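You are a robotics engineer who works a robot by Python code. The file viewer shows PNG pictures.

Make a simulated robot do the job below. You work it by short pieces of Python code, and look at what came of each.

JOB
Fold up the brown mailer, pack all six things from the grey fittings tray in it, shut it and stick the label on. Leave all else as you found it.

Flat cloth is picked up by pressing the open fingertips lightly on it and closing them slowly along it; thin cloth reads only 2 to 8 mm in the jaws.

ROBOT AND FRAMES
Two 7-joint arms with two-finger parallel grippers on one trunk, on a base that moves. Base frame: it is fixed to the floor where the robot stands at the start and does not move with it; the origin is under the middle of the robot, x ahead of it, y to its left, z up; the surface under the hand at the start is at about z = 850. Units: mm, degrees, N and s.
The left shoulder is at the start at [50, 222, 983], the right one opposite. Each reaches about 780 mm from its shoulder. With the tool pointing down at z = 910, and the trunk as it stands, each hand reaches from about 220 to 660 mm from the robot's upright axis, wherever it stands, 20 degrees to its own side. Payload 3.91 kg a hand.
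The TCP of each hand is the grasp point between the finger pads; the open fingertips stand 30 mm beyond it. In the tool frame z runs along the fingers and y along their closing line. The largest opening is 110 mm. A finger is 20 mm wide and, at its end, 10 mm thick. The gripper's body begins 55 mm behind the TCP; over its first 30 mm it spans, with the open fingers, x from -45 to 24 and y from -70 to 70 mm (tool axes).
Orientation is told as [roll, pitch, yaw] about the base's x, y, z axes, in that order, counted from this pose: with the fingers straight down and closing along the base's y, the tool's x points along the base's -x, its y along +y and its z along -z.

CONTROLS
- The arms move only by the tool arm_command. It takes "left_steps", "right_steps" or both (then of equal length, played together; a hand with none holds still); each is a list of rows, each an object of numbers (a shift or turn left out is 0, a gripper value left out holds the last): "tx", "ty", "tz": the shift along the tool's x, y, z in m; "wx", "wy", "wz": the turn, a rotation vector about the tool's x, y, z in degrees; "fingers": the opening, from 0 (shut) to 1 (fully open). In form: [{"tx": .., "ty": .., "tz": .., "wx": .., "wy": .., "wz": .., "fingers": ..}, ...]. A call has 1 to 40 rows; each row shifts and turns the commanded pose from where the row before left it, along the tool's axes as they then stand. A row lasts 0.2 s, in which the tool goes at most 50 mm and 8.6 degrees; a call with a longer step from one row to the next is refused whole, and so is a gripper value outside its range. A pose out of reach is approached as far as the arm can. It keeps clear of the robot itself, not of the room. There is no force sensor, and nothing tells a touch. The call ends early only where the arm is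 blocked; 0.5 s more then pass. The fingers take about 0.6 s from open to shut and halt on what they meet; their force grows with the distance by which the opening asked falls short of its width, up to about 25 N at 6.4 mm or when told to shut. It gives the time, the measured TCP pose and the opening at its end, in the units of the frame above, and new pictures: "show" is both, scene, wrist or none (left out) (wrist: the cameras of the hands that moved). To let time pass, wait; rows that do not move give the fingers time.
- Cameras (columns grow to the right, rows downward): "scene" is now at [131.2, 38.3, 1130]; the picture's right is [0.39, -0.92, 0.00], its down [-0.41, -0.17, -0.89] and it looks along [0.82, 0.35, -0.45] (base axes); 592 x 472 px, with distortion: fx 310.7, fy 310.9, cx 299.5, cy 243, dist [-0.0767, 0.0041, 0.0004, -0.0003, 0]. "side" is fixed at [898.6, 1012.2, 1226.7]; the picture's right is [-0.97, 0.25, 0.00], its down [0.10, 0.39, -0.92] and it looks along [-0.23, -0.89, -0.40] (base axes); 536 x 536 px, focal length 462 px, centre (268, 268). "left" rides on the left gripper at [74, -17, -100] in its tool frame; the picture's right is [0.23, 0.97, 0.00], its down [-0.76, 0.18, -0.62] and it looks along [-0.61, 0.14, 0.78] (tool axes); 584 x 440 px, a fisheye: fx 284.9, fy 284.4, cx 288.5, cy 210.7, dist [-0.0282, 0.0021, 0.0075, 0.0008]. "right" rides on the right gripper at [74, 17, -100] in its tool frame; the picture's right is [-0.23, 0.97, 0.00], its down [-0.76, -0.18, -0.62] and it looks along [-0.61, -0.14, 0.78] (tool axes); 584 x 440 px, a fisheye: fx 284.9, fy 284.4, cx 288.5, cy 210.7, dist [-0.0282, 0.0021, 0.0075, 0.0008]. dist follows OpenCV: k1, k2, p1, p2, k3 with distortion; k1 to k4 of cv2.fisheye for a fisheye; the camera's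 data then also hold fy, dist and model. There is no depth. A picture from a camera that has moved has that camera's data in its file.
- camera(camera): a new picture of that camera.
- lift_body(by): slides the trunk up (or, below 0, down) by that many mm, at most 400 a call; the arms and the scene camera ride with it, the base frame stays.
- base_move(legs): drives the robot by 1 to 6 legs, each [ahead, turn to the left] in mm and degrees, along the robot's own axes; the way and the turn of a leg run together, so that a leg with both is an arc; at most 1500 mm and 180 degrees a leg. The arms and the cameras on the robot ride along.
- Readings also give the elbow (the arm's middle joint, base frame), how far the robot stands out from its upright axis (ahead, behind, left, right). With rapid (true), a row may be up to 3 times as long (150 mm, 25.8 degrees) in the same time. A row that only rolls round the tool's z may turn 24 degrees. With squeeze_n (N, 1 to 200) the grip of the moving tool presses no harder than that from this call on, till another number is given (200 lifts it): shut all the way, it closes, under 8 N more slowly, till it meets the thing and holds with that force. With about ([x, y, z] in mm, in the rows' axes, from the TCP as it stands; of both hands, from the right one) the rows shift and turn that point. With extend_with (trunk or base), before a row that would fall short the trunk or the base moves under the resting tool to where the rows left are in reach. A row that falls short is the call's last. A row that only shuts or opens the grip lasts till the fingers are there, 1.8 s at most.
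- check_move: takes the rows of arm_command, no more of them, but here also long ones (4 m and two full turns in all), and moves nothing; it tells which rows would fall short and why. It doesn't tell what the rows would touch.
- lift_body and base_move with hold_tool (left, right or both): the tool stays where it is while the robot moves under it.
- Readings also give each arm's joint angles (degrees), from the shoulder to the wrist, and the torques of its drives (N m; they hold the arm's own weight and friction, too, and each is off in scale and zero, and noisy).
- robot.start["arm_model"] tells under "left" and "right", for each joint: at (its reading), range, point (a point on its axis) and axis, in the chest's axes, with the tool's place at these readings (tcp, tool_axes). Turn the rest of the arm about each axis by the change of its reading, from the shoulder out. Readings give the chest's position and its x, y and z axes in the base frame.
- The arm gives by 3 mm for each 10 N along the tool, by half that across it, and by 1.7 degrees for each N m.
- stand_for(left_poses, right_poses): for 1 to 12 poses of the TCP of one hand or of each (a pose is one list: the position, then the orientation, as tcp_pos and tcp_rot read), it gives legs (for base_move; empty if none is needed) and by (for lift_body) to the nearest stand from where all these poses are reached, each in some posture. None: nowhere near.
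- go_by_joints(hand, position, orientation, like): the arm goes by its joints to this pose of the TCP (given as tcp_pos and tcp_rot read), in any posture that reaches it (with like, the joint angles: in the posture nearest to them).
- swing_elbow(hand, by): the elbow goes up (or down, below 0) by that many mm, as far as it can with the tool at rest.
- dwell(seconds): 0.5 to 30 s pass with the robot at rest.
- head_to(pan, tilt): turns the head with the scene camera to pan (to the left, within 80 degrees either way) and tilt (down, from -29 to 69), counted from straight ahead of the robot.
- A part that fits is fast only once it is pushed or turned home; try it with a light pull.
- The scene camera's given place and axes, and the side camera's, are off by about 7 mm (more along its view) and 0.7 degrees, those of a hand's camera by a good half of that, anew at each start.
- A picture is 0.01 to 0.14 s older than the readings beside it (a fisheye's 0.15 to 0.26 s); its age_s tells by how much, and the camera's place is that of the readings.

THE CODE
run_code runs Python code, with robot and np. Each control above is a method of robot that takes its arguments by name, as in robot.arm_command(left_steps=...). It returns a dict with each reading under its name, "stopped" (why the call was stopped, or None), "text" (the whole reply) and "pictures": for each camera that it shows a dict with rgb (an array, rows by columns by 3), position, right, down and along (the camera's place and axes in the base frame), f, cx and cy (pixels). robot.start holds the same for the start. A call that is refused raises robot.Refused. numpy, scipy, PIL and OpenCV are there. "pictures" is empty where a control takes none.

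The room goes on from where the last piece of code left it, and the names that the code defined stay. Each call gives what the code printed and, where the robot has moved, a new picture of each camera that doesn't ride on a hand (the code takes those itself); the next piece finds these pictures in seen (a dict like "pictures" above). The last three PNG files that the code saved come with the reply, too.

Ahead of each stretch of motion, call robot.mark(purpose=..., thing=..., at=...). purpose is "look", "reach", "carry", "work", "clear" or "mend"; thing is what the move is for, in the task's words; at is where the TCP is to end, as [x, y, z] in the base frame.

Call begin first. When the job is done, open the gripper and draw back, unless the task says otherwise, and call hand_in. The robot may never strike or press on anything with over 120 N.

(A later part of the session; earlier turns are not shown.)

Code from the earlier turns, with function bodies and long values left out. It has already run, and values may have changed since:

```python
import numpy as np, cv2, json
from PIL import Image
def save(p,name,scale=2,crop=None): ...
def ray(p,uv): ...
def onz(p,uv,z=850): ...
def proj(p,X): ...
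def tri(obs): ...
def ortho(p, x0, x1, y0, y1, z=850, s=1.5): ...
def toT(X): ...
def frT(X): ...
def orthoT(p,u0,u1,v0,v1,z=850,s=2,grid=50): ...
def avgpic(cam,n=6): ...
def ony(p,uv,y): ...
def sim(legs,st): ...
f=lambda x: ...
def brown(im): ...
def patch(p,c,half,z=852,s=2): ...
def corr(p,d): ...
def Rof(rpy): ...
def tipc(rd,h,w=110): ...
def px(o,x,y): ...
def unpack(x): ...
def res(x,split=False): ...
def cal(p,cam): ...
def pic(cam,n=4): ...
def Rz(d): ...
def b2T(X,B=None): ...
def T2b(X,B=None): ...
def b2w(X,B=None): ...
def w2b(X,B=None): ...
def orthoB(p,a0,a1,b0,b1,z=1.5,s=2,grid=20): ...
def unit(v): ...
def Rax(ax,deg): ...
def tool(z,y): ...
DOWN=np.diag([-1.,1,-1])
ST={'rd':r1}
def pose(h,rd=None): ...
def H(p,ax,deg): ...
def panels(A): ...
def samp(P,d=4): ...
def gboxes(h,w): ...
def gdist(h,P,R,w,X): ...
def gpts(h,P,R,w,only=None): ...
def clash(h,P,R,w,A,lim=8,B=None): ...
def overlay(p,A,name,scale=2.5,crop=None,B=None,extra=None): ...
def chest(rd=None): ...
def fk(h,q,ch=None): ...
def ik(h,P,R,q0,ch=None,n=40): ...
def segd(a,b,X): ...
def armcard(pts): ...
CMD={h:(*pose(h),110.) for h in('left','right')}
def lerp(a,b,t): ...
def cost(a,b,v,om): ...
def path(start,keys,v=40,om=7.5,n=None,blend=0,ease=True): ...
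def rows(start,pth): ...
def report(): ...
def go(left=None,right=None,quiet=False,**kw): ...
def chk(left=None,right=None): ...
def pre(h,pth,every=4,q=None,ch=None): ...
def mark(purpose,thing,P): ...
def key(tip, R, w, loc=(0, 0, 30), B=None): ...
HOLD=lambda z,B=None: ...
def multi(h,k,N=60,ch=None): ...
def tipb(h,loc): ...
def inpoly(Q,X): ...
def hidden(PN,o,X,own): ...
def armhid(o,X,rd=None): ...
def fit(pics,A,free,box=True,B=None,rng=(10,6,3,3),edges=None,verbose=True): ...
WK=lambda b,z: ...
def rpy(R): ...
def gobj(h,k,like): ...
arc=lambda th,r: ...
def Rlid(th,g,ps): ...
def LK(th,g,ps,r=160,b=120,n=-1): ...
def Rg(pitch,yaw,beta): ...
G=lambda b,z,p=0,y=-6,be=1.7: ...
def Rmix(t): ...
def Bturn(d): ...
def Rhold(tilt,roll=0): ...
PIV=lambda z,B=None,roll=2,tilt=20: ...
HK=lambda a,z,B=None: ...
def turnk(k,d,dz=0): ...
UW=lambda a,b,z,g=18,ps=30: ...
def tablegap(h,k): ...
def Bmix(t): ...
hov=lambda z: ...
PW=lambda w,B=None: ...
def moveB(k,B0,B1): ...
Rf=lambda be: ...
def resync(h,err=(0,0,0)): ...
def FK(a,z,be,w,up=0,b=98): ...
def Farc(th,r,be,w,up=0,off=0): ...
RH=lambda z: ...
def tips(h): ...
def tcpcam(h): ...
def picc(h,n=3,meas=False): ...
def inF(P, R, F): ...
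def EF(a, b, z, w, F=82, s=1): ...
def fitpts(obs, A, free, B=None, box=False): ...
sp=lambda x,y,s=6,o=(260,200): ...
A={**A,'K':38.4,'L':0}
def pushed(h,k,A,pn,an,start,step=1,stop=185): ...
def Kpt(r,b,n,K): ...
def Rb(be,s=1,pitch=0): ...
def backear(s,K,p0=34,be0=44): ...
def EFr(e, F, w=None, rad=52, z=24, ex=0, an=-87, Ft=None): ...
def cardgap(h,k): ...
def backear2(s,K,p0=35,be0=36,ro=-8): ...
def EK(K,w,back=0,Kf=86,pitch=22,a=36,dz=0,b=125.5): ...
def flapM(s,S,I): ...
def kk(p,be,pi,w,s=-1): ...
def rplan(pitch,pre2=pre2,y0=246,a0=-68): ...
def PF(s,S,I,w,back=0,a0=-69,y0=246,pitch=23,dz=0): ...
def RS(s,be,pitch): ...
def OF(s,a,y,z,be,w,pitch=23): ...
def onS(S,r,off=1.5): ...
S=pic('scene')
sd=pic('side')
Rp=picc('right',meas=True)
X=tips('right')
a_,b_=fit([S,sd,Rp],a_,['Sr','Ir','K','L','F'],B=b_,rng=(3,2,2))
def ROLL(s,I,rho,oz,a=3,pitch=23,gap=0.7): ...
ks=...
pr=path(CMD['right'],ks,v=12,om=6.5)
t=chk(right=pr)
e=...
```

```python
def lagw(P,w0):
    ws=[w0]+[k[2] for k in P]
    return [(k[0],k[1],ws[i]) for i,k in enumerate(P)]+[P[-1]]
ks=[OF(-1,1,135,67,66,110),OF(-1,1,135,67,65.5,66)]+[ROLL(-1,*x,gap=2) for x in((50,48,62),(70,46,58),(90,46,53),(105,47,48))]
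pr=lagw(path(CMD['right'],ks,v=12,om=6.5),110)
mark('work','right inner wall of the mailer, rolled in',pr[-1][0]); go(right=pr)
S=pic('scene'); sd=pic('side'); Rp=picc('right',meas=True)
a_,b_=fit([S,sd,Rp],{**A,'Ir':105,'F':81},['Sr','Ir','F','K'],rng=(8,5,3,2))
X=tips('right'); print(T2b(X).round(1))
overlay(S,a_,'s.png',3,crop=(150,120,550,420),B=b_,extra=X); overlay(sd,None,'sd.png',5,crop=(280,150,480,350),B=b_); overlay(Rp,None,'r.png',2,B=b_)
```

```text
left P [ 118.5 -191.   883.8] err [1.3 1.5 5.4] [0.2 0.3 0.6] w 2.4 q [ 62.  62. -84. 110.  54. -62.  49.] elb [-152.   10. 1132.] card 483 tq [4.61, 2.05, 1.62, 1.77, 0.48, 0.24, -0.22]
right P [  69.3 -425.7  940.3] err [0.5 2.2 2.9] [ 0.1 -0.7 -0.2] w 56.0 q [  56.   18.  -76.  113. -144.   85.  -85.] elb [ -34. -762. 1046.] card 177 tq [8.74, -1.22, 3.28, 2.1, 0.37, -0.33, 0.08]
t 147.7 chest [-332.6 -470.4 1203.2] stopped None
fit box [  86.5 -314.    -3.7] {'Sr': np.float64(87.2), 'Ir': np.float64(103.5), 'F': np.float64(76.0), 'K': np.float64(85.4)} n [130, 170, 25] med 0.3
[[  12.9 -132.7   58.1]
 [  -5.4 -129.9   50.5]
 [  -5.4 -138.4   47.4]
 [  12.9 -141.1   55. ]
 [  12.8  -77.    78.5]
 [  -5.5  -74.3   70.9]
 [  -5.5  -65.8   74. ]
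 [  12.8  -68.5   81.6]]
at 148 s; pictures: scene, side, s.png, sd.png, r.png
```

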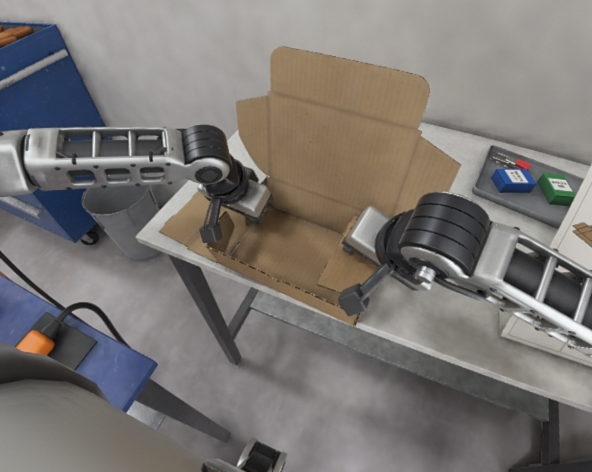

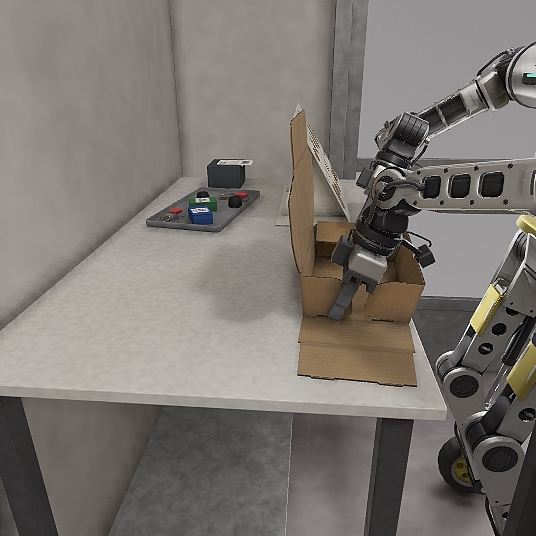

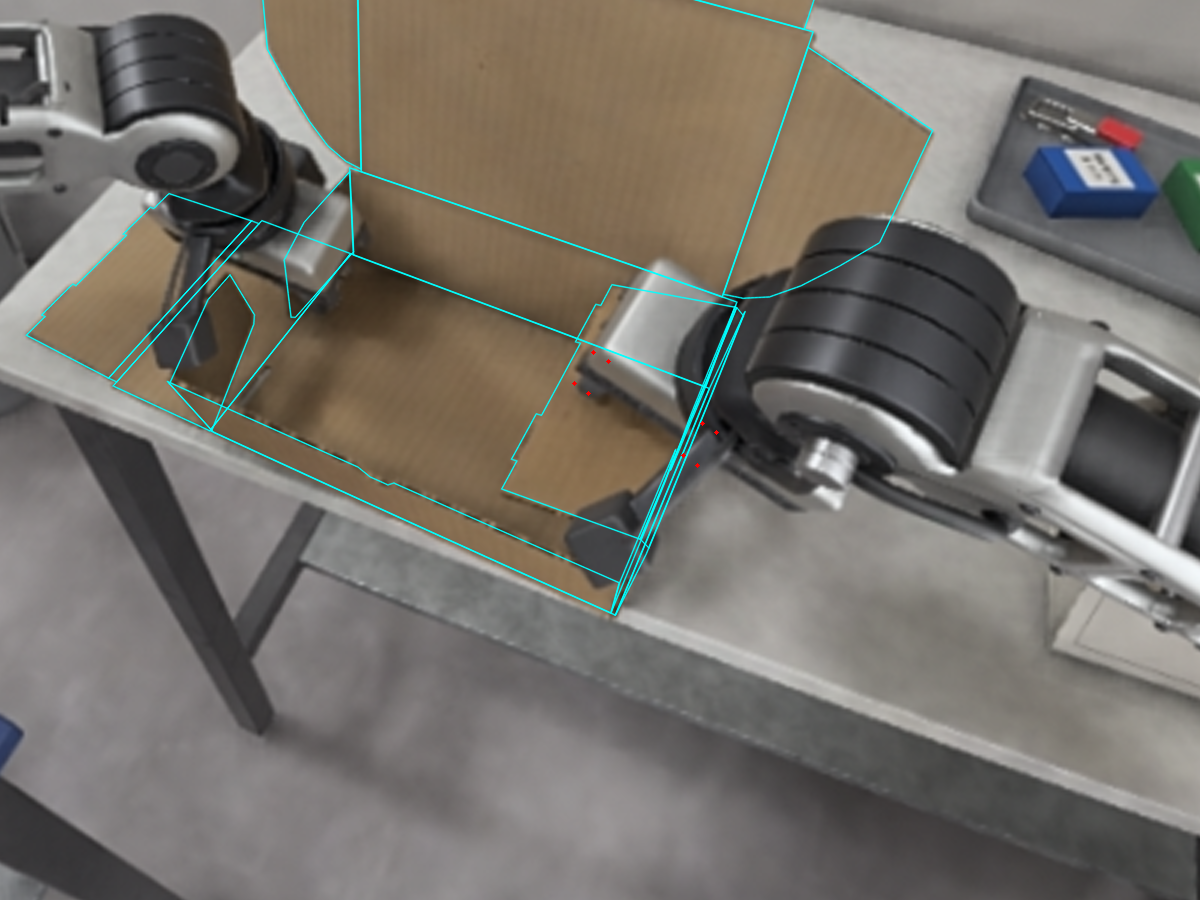

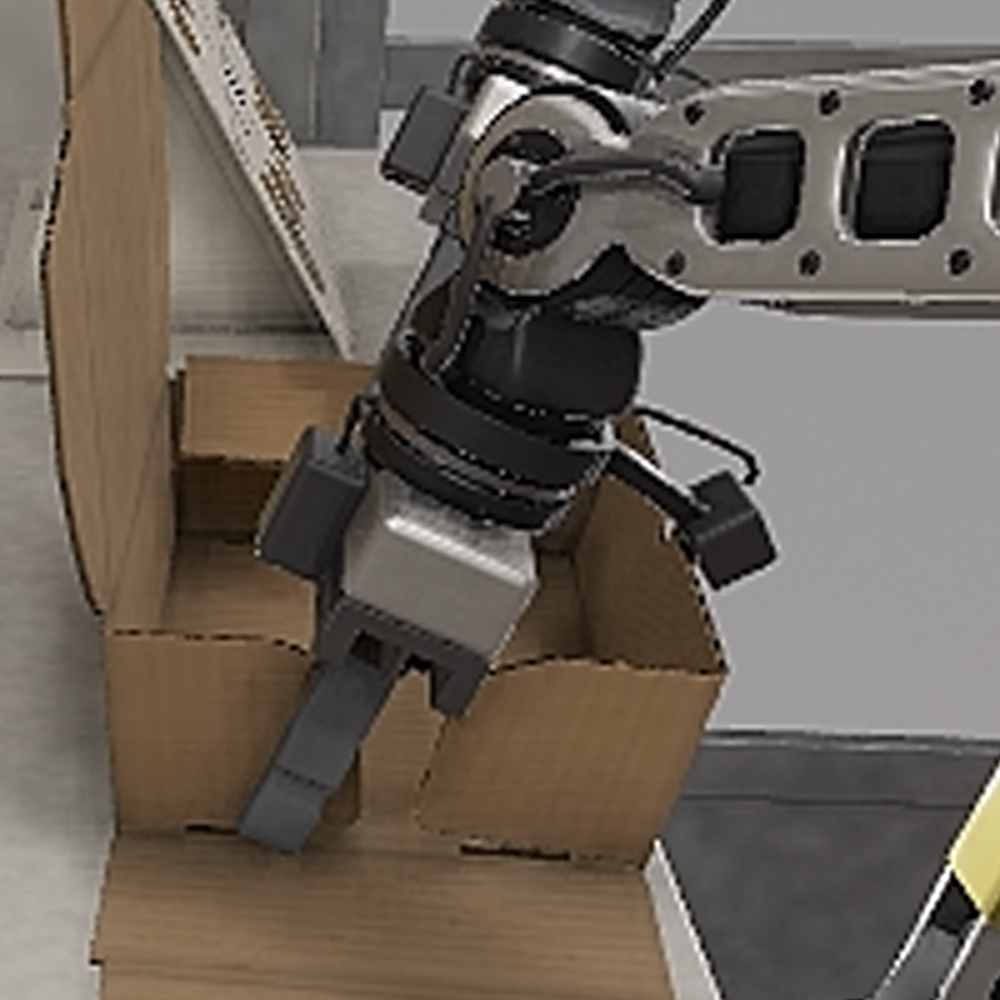

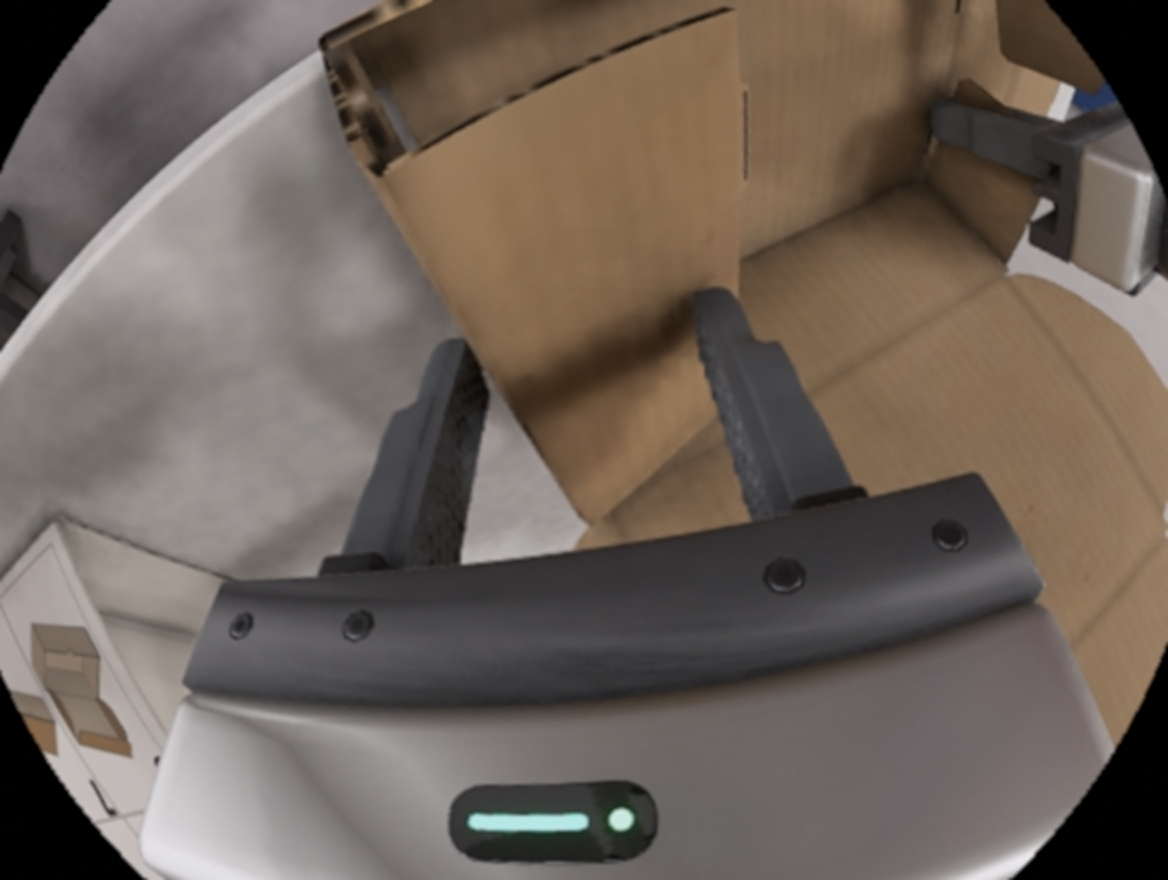

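```python
A.update(a_); BOX=[86.2,-313.9,-3.75]
ks=[ROLL(-1,*x,gap=g) for x,g in(((120,48,41),2),((140,52,32),1.8),((158,56,21),1.5))]+[key((3,-125.6,17),Rhold(23),12)]
pr=lagw(path(CMD['right'],ks,v=10,om=5),CMD['right'][2])+[key((3,-125.6,17),Rhold(23),0)]*2
print(chk(right=pr))
mark('work','right inner wall of the mailer, pressed against the ears',pr[-1][0]); go(right=pr)
S=pic('scene'); sd=pic('side'); Rp=picc('right',meas=True); Lp=picc('left',meas=True)
a_,b_=fit([S,sd,Rp],{**A,'Ir':179,'Sr':90},['F','K'],rng=(6,4,3,2))
X=tips('right'); print(T2b(X).round(1)); print(ST['rd']['text'])
overlay(Lp,None,'l.png',2); overlay(sd,None,'sd.png',5,crop=(280,150,480,350),B=b_); overlay(Rp,None,'r.png',2,B=b_)
```

```text
every row is in reach
STOPPED clock: 149.4
left_tcp_pos: [634.3, 415.3, 883.9]
left_tcp_rot: [0.2, -21.5, -24.1]
left_grip_width: 2.4
left_joint angles: [62.0, 62.1, -83.3, 109.3, 55.0, -62.4, 48.9]
left_joint torques: [8.21, 2.37, 4.15, 1.84, 0.13, 0.24, -0.09]
left_elbow: [443.5, 692.0, 1129.6]
right_tcp_pos: [509.2, 211.4, 935.4]
right_tcp_rot: [10.7, -24.5, -27.2]
right_grip_width: 47.3
right_joint angles: [58.9, 12.2, -78.8, 108.4, -143.8, 94.3, -87.5]
right_joint torques: [10.04, -1.96, 4.11, 2.26, 0.05, -0.48, 0.07]
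right_elbow: [317.9, -46.3, 1051.3]
right joints allow a turn about the tool's z of: [280.0, -130.0]
trunk travel left (down, up): [-446.0, 37.0]
robot x, y, heading: [115.2, 303.9, -18.5]
stands out: [479.0, 293.0, 540.0, 322.0]
chest position: [112.2, 302.2, 1201.8]
chest axes: [[0.9481, -0.318, 0.0008], [0.318, 0.9481, 0.0004], [-0.0009, -0.0002, 1.0]]
head pan, tilt: [22.0, 52.0]
stopped in row 7 (right hand): the arm was blocked; the commanded pose is now the measured one
left P [ 121.4 -189.   883.9] err [4.2 3.5 5.5] [0.2 0.5 1. ] w 2.4 q [ 62.  62. -83. 109.  55. -62.  49.] elb [-151.    8. 1130.] card 484 tq [8.21, 2.37, 4.15, 1.84, 0.13, 0.24, -0.09]
right P [  71.5 -423.   935.4] err [ 2.2 15.7 40.8] [ 9.6 -2.5  0.4] w 47.3 q [  59.   12.  -79.  108. -144.   94.  -88.] elb [ -23. -730. 1051.] card 170 tq [10.04, -1.96, 4.11, 2.26, 0.05, -0.48, 0.07]
t 149.4 chest [-333.  -469.9 1201.8] stopped stopped in row 7 (right hand): the arm was blocked; the commanded pose is now the measured one
fit box [  85.1 -312.5   -4.5] {'F': np.float64(81.1), 'K': np.float64(84.5)} n [120, 198, 21] med 0.53
[[  14.4 -130.7   58.4]
 [  -3.8 -129.4   50.2]
 [  -3.7 -138.3   48.6]
 [  14.4 -139.5   56.9]
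 [  13.9  -80.8   67. ]
 [  -4.3  -79.5   58.7]
 [  -4.3  -70.7   60.2]
 [  13.8  -71.9   68.5]]
clock: 149.4
left_tcp_pos: [634.3, 415.3, 883.9]
left_tcp_rot: [0.2, -21.5, -24.1]
left_grip_width: 2.4
left_joint angles: [62.0, 62.1, -83.3, 109.3, 55.0, -62.4, 48.9]
left_joint torques: [8.21, 2.37, 4.15, 1.84, 0.13, 0.24, -0.09]
left_elbow: [443.5, 692.0, 1129.6]
right_tcp_pos: [509.2, 211.4, 935.4]
right_tcp_rot: [10.7, -24.5, -27.2]
right_grip_width: 47.3
right_joint angles: [58.9, 12.2, -78.8, 108.4, -143.8, 94.3, -87.5]
right_joint torques: [10.04, -1.96, 4.11, 2.26, 0.05, -0.48, 0.07]
right_elbow: [317.9, -46.3, 1051.3]
right joints allow a turn about the tool's z of: [280.0, -130.0]
trunk travel left (down, up): [-446.0, 37.0]
robot x, y, heading: [115.2, 303.9, -18.5]
stands out: [479.0, 293.0, 540.0, 322.0]
chest position: [112.2, 302.2, 1201.8]
chest axes: [[0.9481, -0.318, 0.0008], [0.318, 0.9481, 0.0004], [-0.0009, -0.0002, 1.0]]
head pan, tilt: [22.0, 52.0]
stopped in row 7 (right hand): the arm was blocked; the commanded pose is now the measured one
at 150 s; pictures: scene, side, l.png, sd.png, r.png
```

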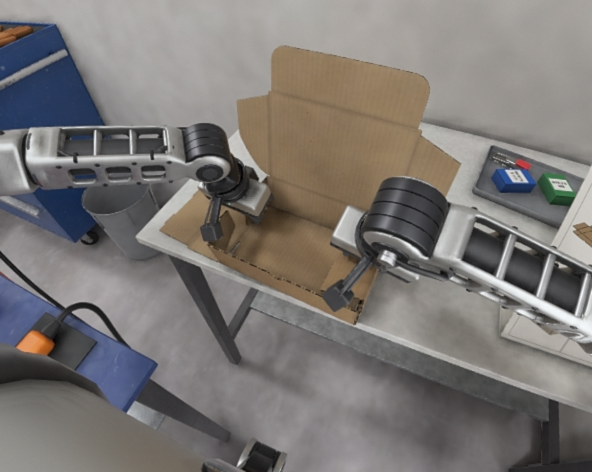

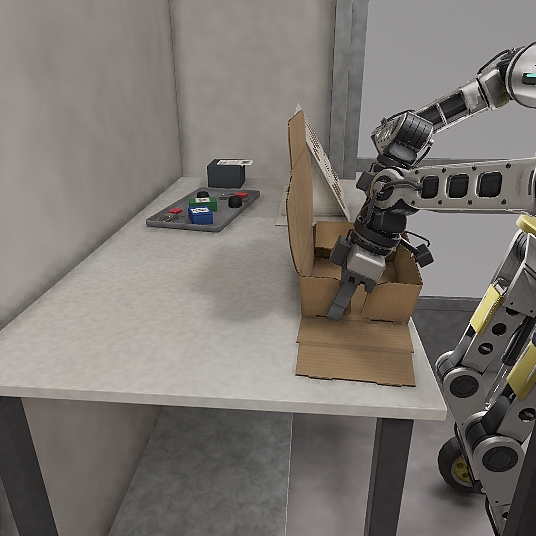

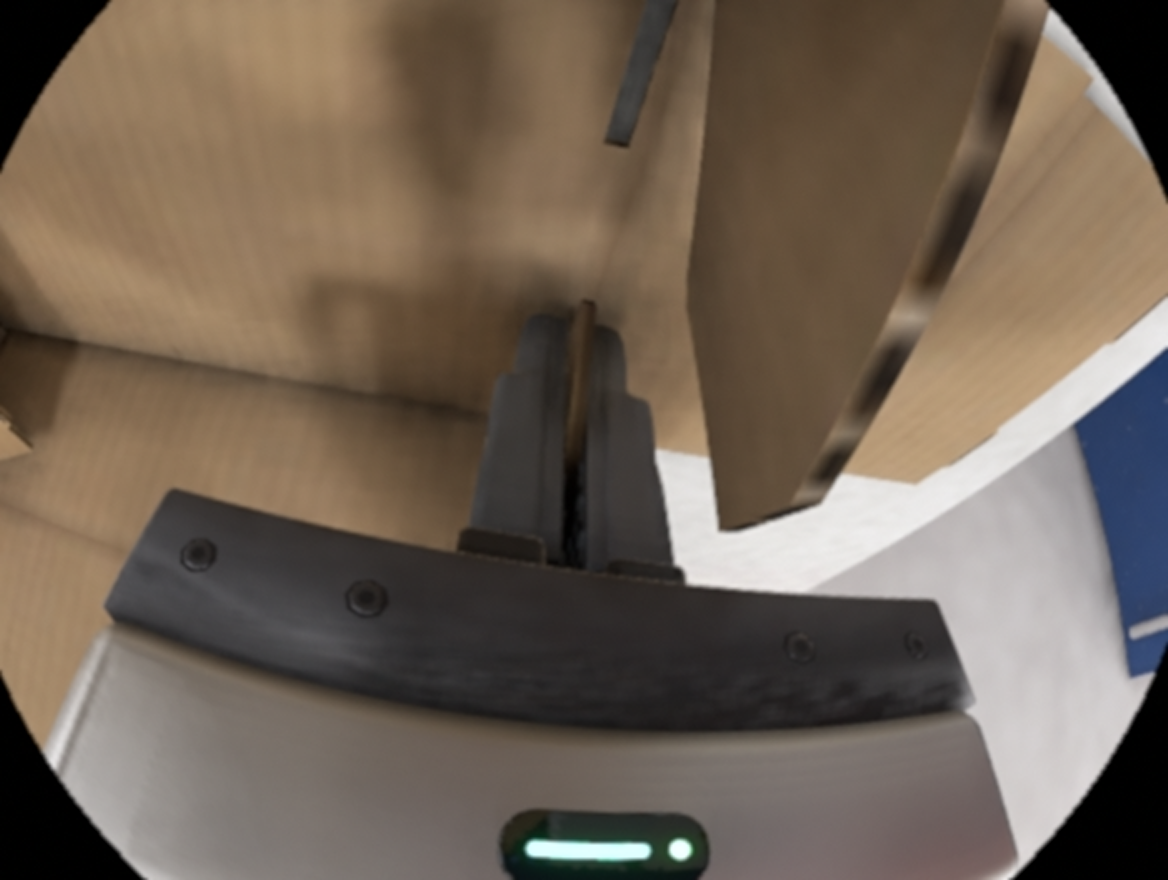

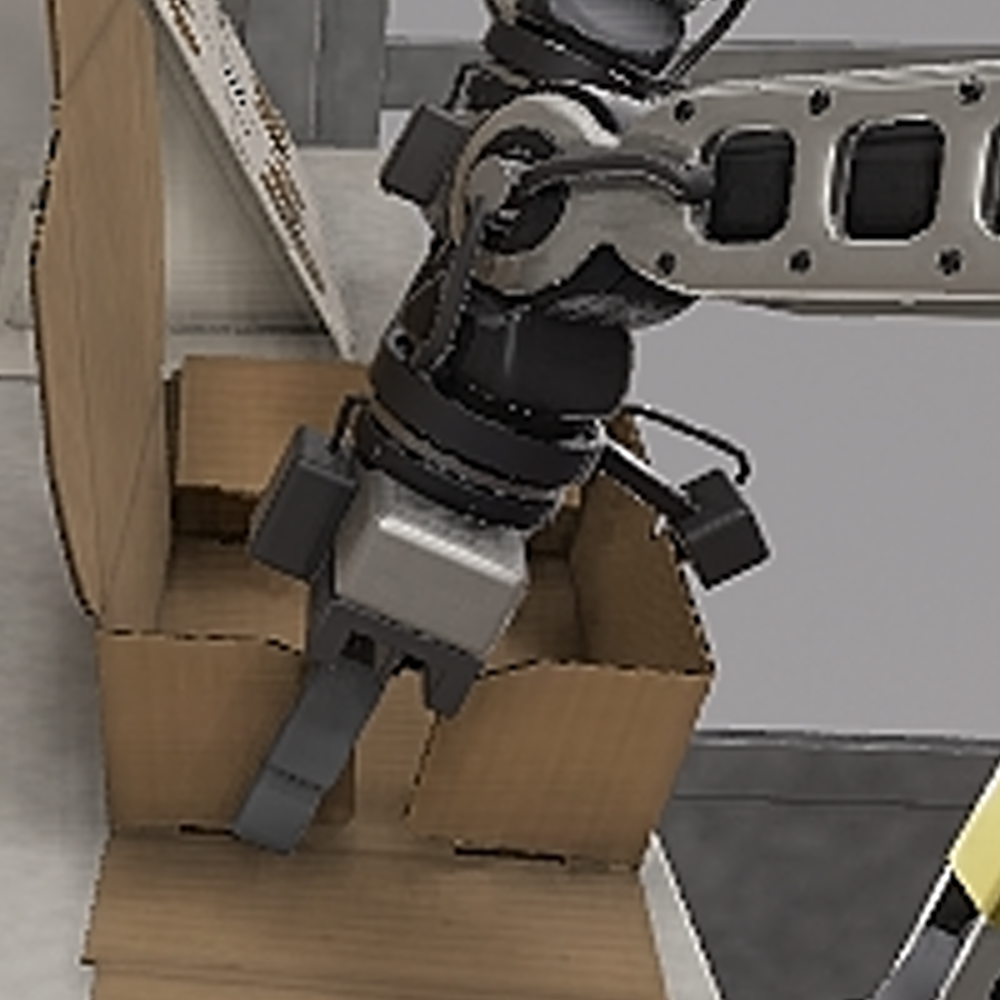

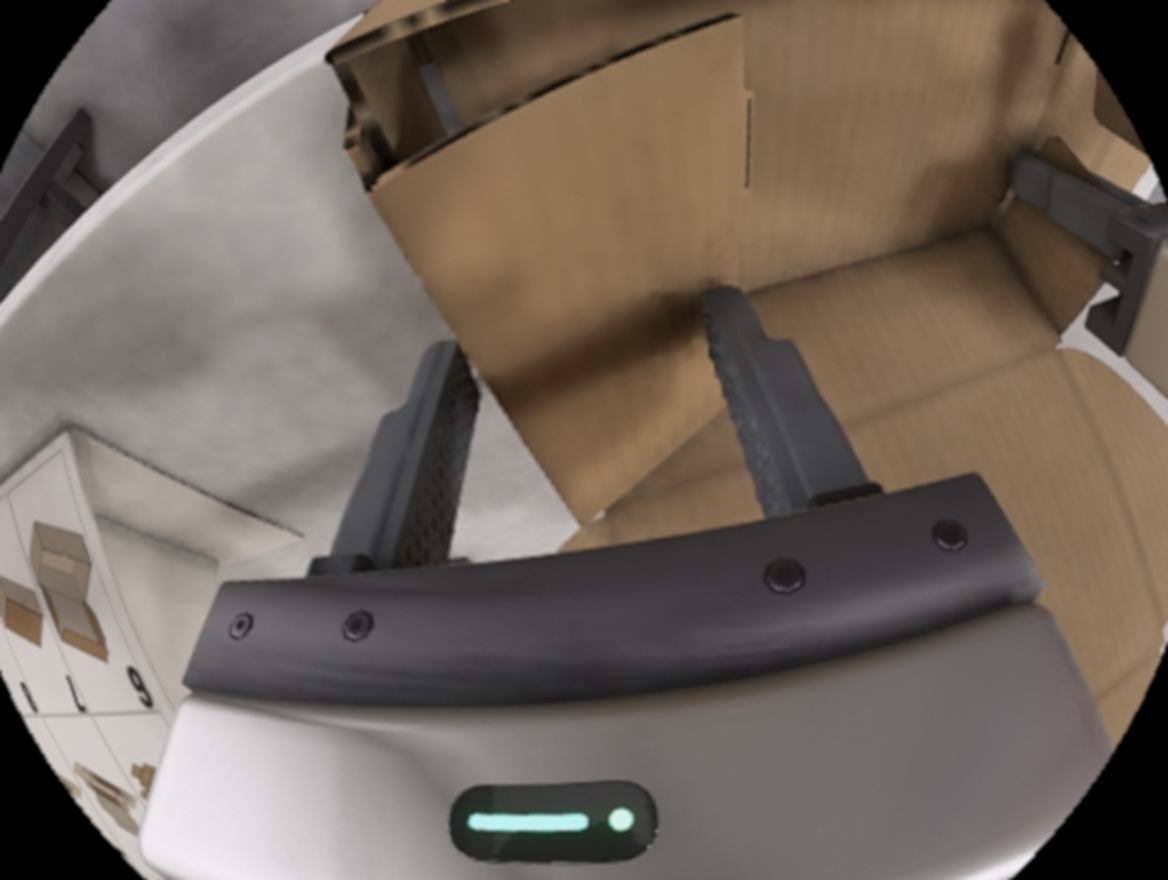

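```python
resync('left'); P,R=pose('right'); CMD['right']=(P,R,47.3)
Rp=picc('right',6,meas=True); S=pic('scene',6); sd=pic('side',6); Lp=picc('left',4,meas=True)
a_,b_=fit([S,sd,Rp],{**A,'Ir':118,'Sr':89,'F':78},['F','K','Sr','Ir'],B=[86,-312.5,-4.4],rng=(6,4,3,2))
im1=overlay(Rp,None,None,7,crop=(145,0,265,120)); im2=overlay(Rp,a_,None,7,crop=(145,0,265,120),B=b_)
Image.fromarray(np.hstack([im1,im2])).save('r.png')
overlay(S,None,'s.png',7,crop=(270,200,420,340))
im1=overlay(sd,None,None,7,crop=(295,205,440,330)); Image.fromarray(im1).save('sd.png')
```

```text
fit box [  85.7 -312.8   -4.4] {'F': np.float64(80.6), 'K': np.float64(84.7), 'Sr': np.float64(87.0), 'Ir': np.float64(115.4)} n [121, 201, 11] med 0.51
at 150 s; pictures: r.png, s.png, sd.png
```

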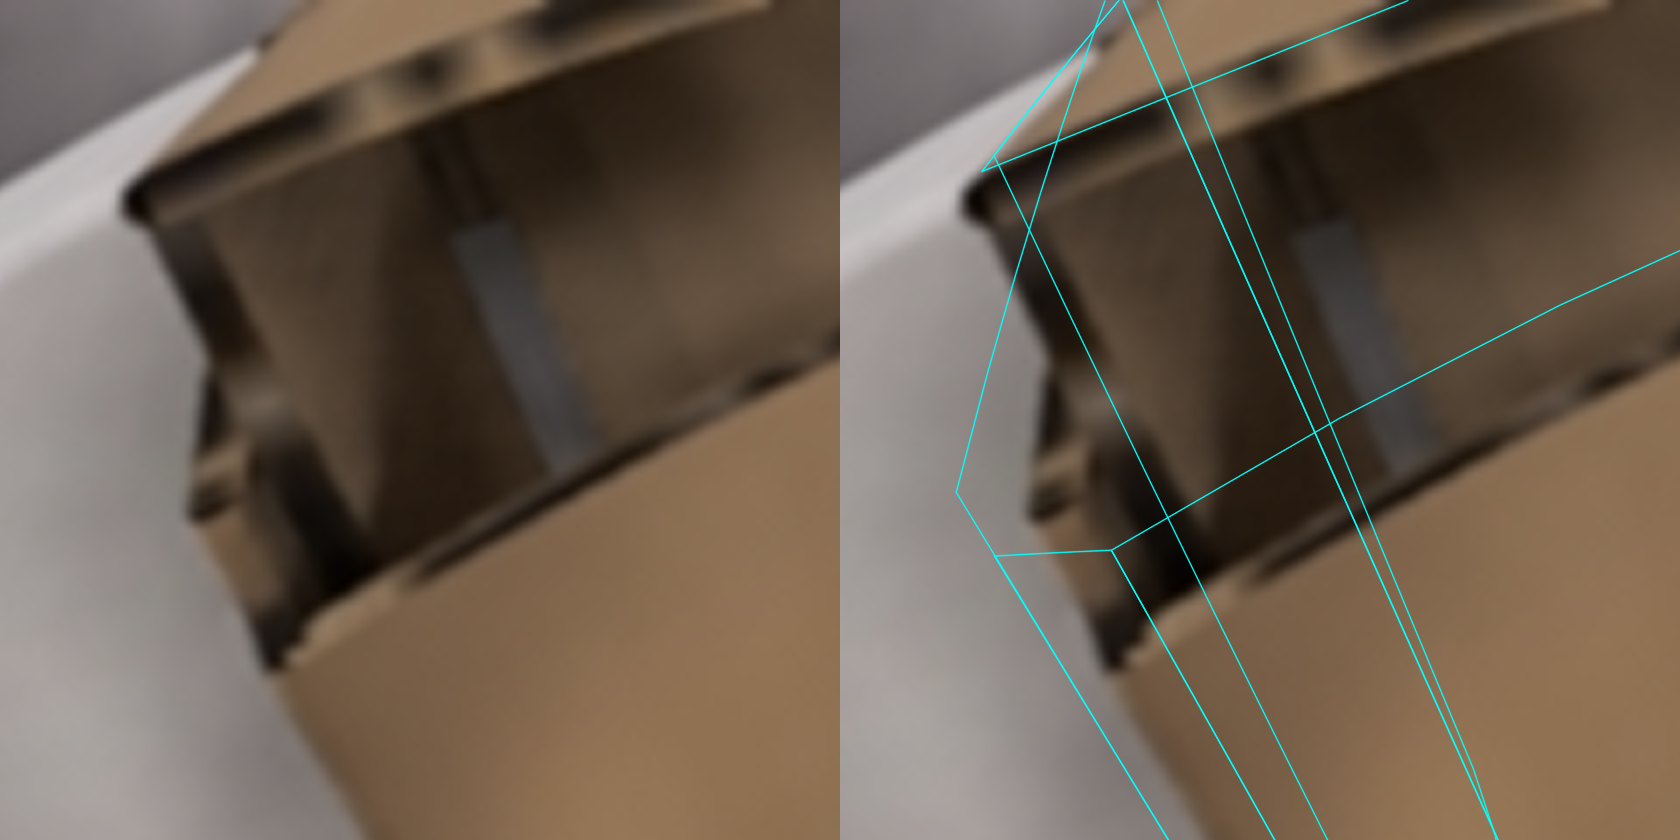

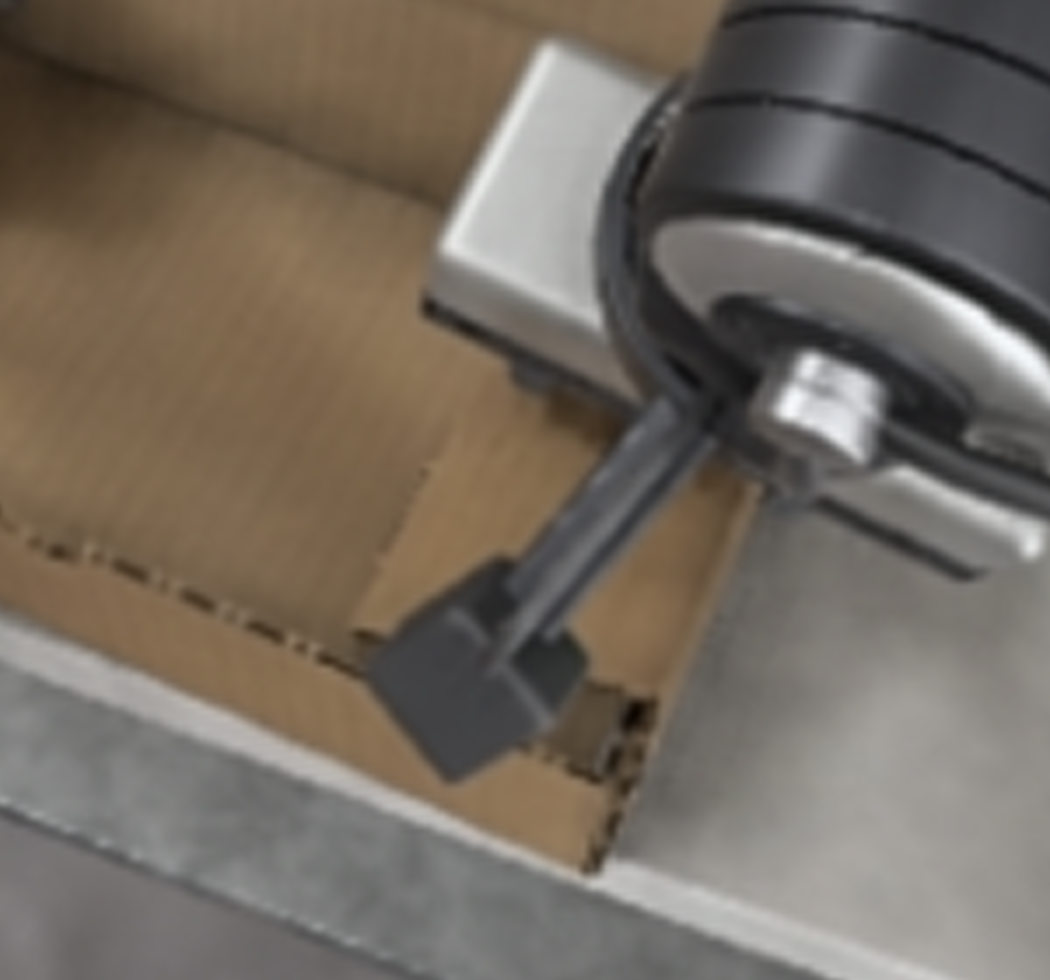

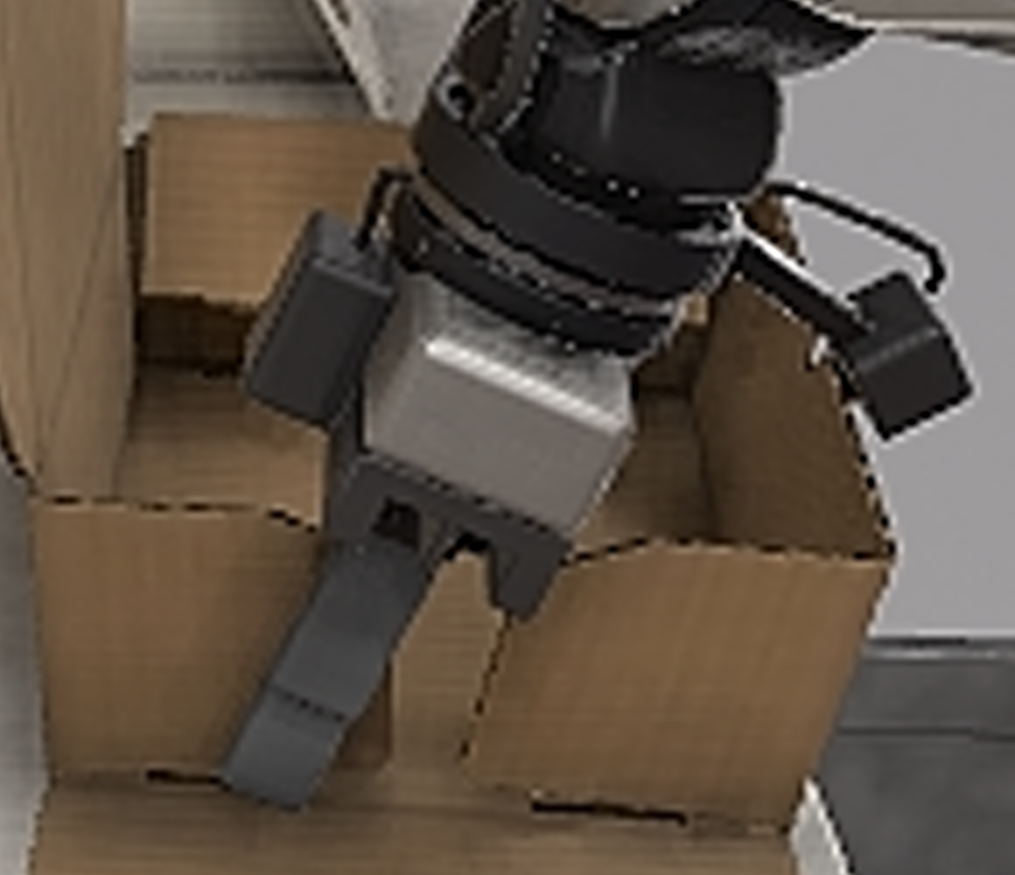

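```python
BOX=[85.7,-312.8,-4.4]; A.update(F=79.5,K=84.7,Sr=87.5,Ir=115,Kl=90,Fl=79.5)
CMD['left']=(CMD['left'][0],CMD['left'][1],0.)
def rotK(k,d):
    h=b2T(np.array([82.3,0,1.])); ax=Rz(BOX[2])@np.array([0,-1,0.]); M=Rax(ax,d)
    return (h+M@(k[0]-h),M@k[1],k[2])
k1=rotK(CMD['left'],-5.5); k2=(k1[0],k1[1],30.)
k3=(k2[0]-62*k2[1][:,2]+[0,4,0],k2[1],34.)
Rt=Rz(-90)@DOWN
def TT(z,w,b=133,a=0): return key((a,b,z),Rt,w)
Lk=[k3,key((-4,131,100),Rz(-25)@Rhold(10),55),TT(100,88),TT(84,92)]
pl=path(CMD['left'],[k1],n=2)+[k2]+path(k2,Lk,blend=1,v=30,om=11)
A2={**A,'K':78.5,'Kl':80}
for i,l in enumerate(pl): print(i,T2b(l[0]).round(),round(l[2]),clash('left',*l,A2,8))
pl=path(CMD['left'],[k1],n=2)+[k2]+path(k2,Lk,blend=1,v=30,om=8.2)
print(len(pl),chk(left=pl)); pre('left',pl)
```

```text
0 [ 28. 126.  37.] 0 ['B/tip-:4', 'Kl/fin+:-7', 'Sl/tip+:4']
1 [ 29. 126.  39.] 0 ['B/tip-:7', 'Kl/fin+:-7', 'Sl/tip+:7']
2 [ 29. 126.  39.] 30 ['B/tip-:6', 'Kl/fin+:2', 'Sl/tip+:7']
3 [ 25. 127.  53.] 31 ['Kl/fin+:4']
4 [ 17. 129.  80.] 33 ['Kl/tip+:6']
5 [  7. 131. 107.] 39 []
6 [ -2. 132. 119.] 48 []
7 [ -5. 133. 125.] 55 []
8 [ -6. 133. 128.] 61 []
9 [ -6. 133. 130.] 67 []
10 [ -4. 133. 130.] 72 []
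11 [ -3. 133. 130.] 77 []
12 [ -2. 133. 129.] 83 []
13 [ -0. 133. 126.] 89 []
14 [  0. 133. 114.] 92 ['Kl/tip+:7']
18 every row is in reach
0 [ 123. -189.  887.] q [ 63.  61. -83. 107.  59. -65.  46.] e 0.0 elb [-145.    6. 1131.] card 482
4 [ 113. -186.  930.] q [ 68.  63. -81. 111.  66. -72.  45.] e 0.0 elb [-149.   12. 1148.] card 490
8 [  91. -180.  975.] q [ 75.  67. -79. 112.  80. -80.  11.] e 0.0 elb [-159.   21. 1170.] card 514
12 [  92. -180.  980.] q [ 78.  64. -81. 108.  85. -85. -21.] e 0.0 elb [-144.   14. 1174.] card 507
16 [  96. -180.  976.] q [ 81.  60. -85. 105.  85. -88. -50.] e 0.0 elb [-127.    4. 1178.] card 492
17 [  96. -180.  964.] q [ 80.  60. -86. 104.  84. -87. -51.] e 0.0 elb [-126.    3. 1174.] card 490
at 150 s; pictures: scene, side
```

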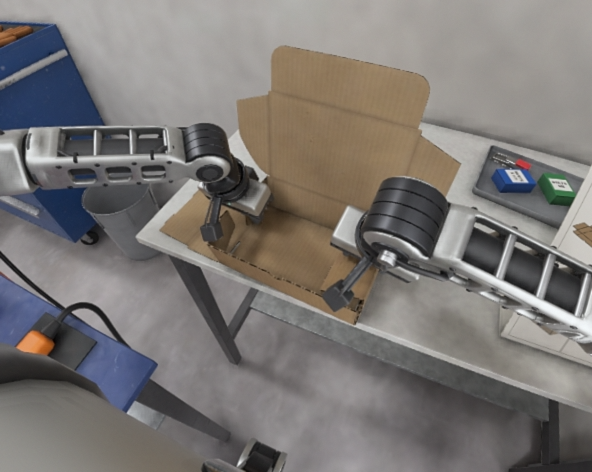

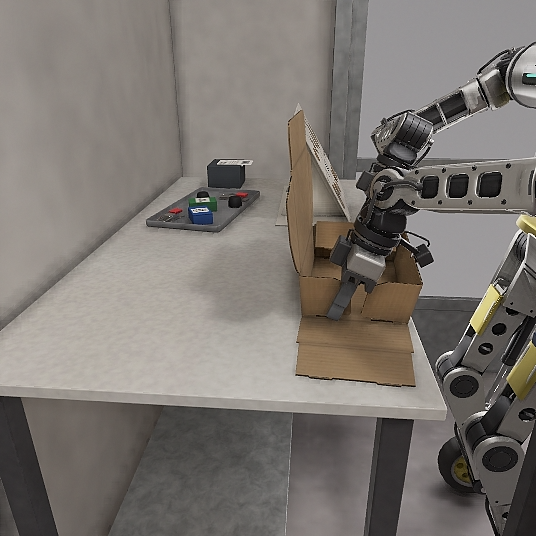

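```python
k1=rotK(CMD['left'],-4.5); k2=(k1[0],k1[1],34.)
k3=(k2[0]-62*k2[1][:,2]+[0,4,0],k2[1],36.)
Lk=[k3,key((-4,131,100),Rz(-25)@Rhold(10),55),TT(99,88),TT(87,92)]
pl=path(CMD['left'],[k1],n=2)+[k2]+path(k2,Lk,blend=1,v=30,om=8.2)
mark('mend','front and back walls of the mailer, to be held upright by their ears',pl[-1][0]); go(left=pl)
S=pic('scene'); sd=pic('side'); Lp=picc('left',meas=True); Rp=picc('right',meas=True)
a_,b_=fit([S,sd,Lp],{**A,'K':79,'Kl':80},['F','K','Fl','Kl','L','Sr','Ir'],rng=(8,5,3,2))
X=tips('left'); print(T2b(X).round(1))
overlay(Lp,a_,'l.png',2,B=b_); overlay(sd,a_,'sd.png',5,crop=(260,170,480,400),B=b_,extra=X); overlay(Rp,None,'r.png',2,B=b_)
```

```text
left P [  95.8 -180.8  965.4] err [-0.1 -0.6 -1.6] [ 0.   0.  -0.5] w 91.2 q [ 75.  60. -80. 104.  82. -89. -51.] elb [-123.    4. 1164.] card 488 tq [10.64, 2.03, 5.86, 1.03, -0.1, 0.06, 0.0]
right P [  70.7 -423.5  936. ] err [-0.8 -0.5  0.6] [-0.9  0.3 -0. ] w 50.3 q [  59.   12.  -79.  108. -144.   95.  -88.] elb [ -21. -731. 1056.] card 171 tq [9.95, -0.7, 4.79, 2.06, -0.2, -0.27, 0.1]
t 154.2 chest [-332.8 -470.4 1204.2] stopped None
fit box [  85.9 -312.7   -4.6] {'F': np.float64(79.7), 'K': np.float64(78.4), 'Fl': np.float64(81.4), 'Kl': np.float64(80.1), 'L': np.float64(-1.0), 'Sr': np.float64(83.8), 'Ir': np.float64(119.7)} n [153, 255, 41] med 0.53
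[[-47.4 122.8  85.4]
 [-47.2 142.8  85.4]
 [-56.2 142.9  85.4]
 [-56.4 122.9  85.4]
 [ 47.1 122.   85.4]
 [ 47.3 142.   85.4]
 [ 56.3 141.9  85.4]
 [ 56.1 121.9  85.4]]
at 154 s; pictures: scene, side, l.png, sd.png, r.png
```

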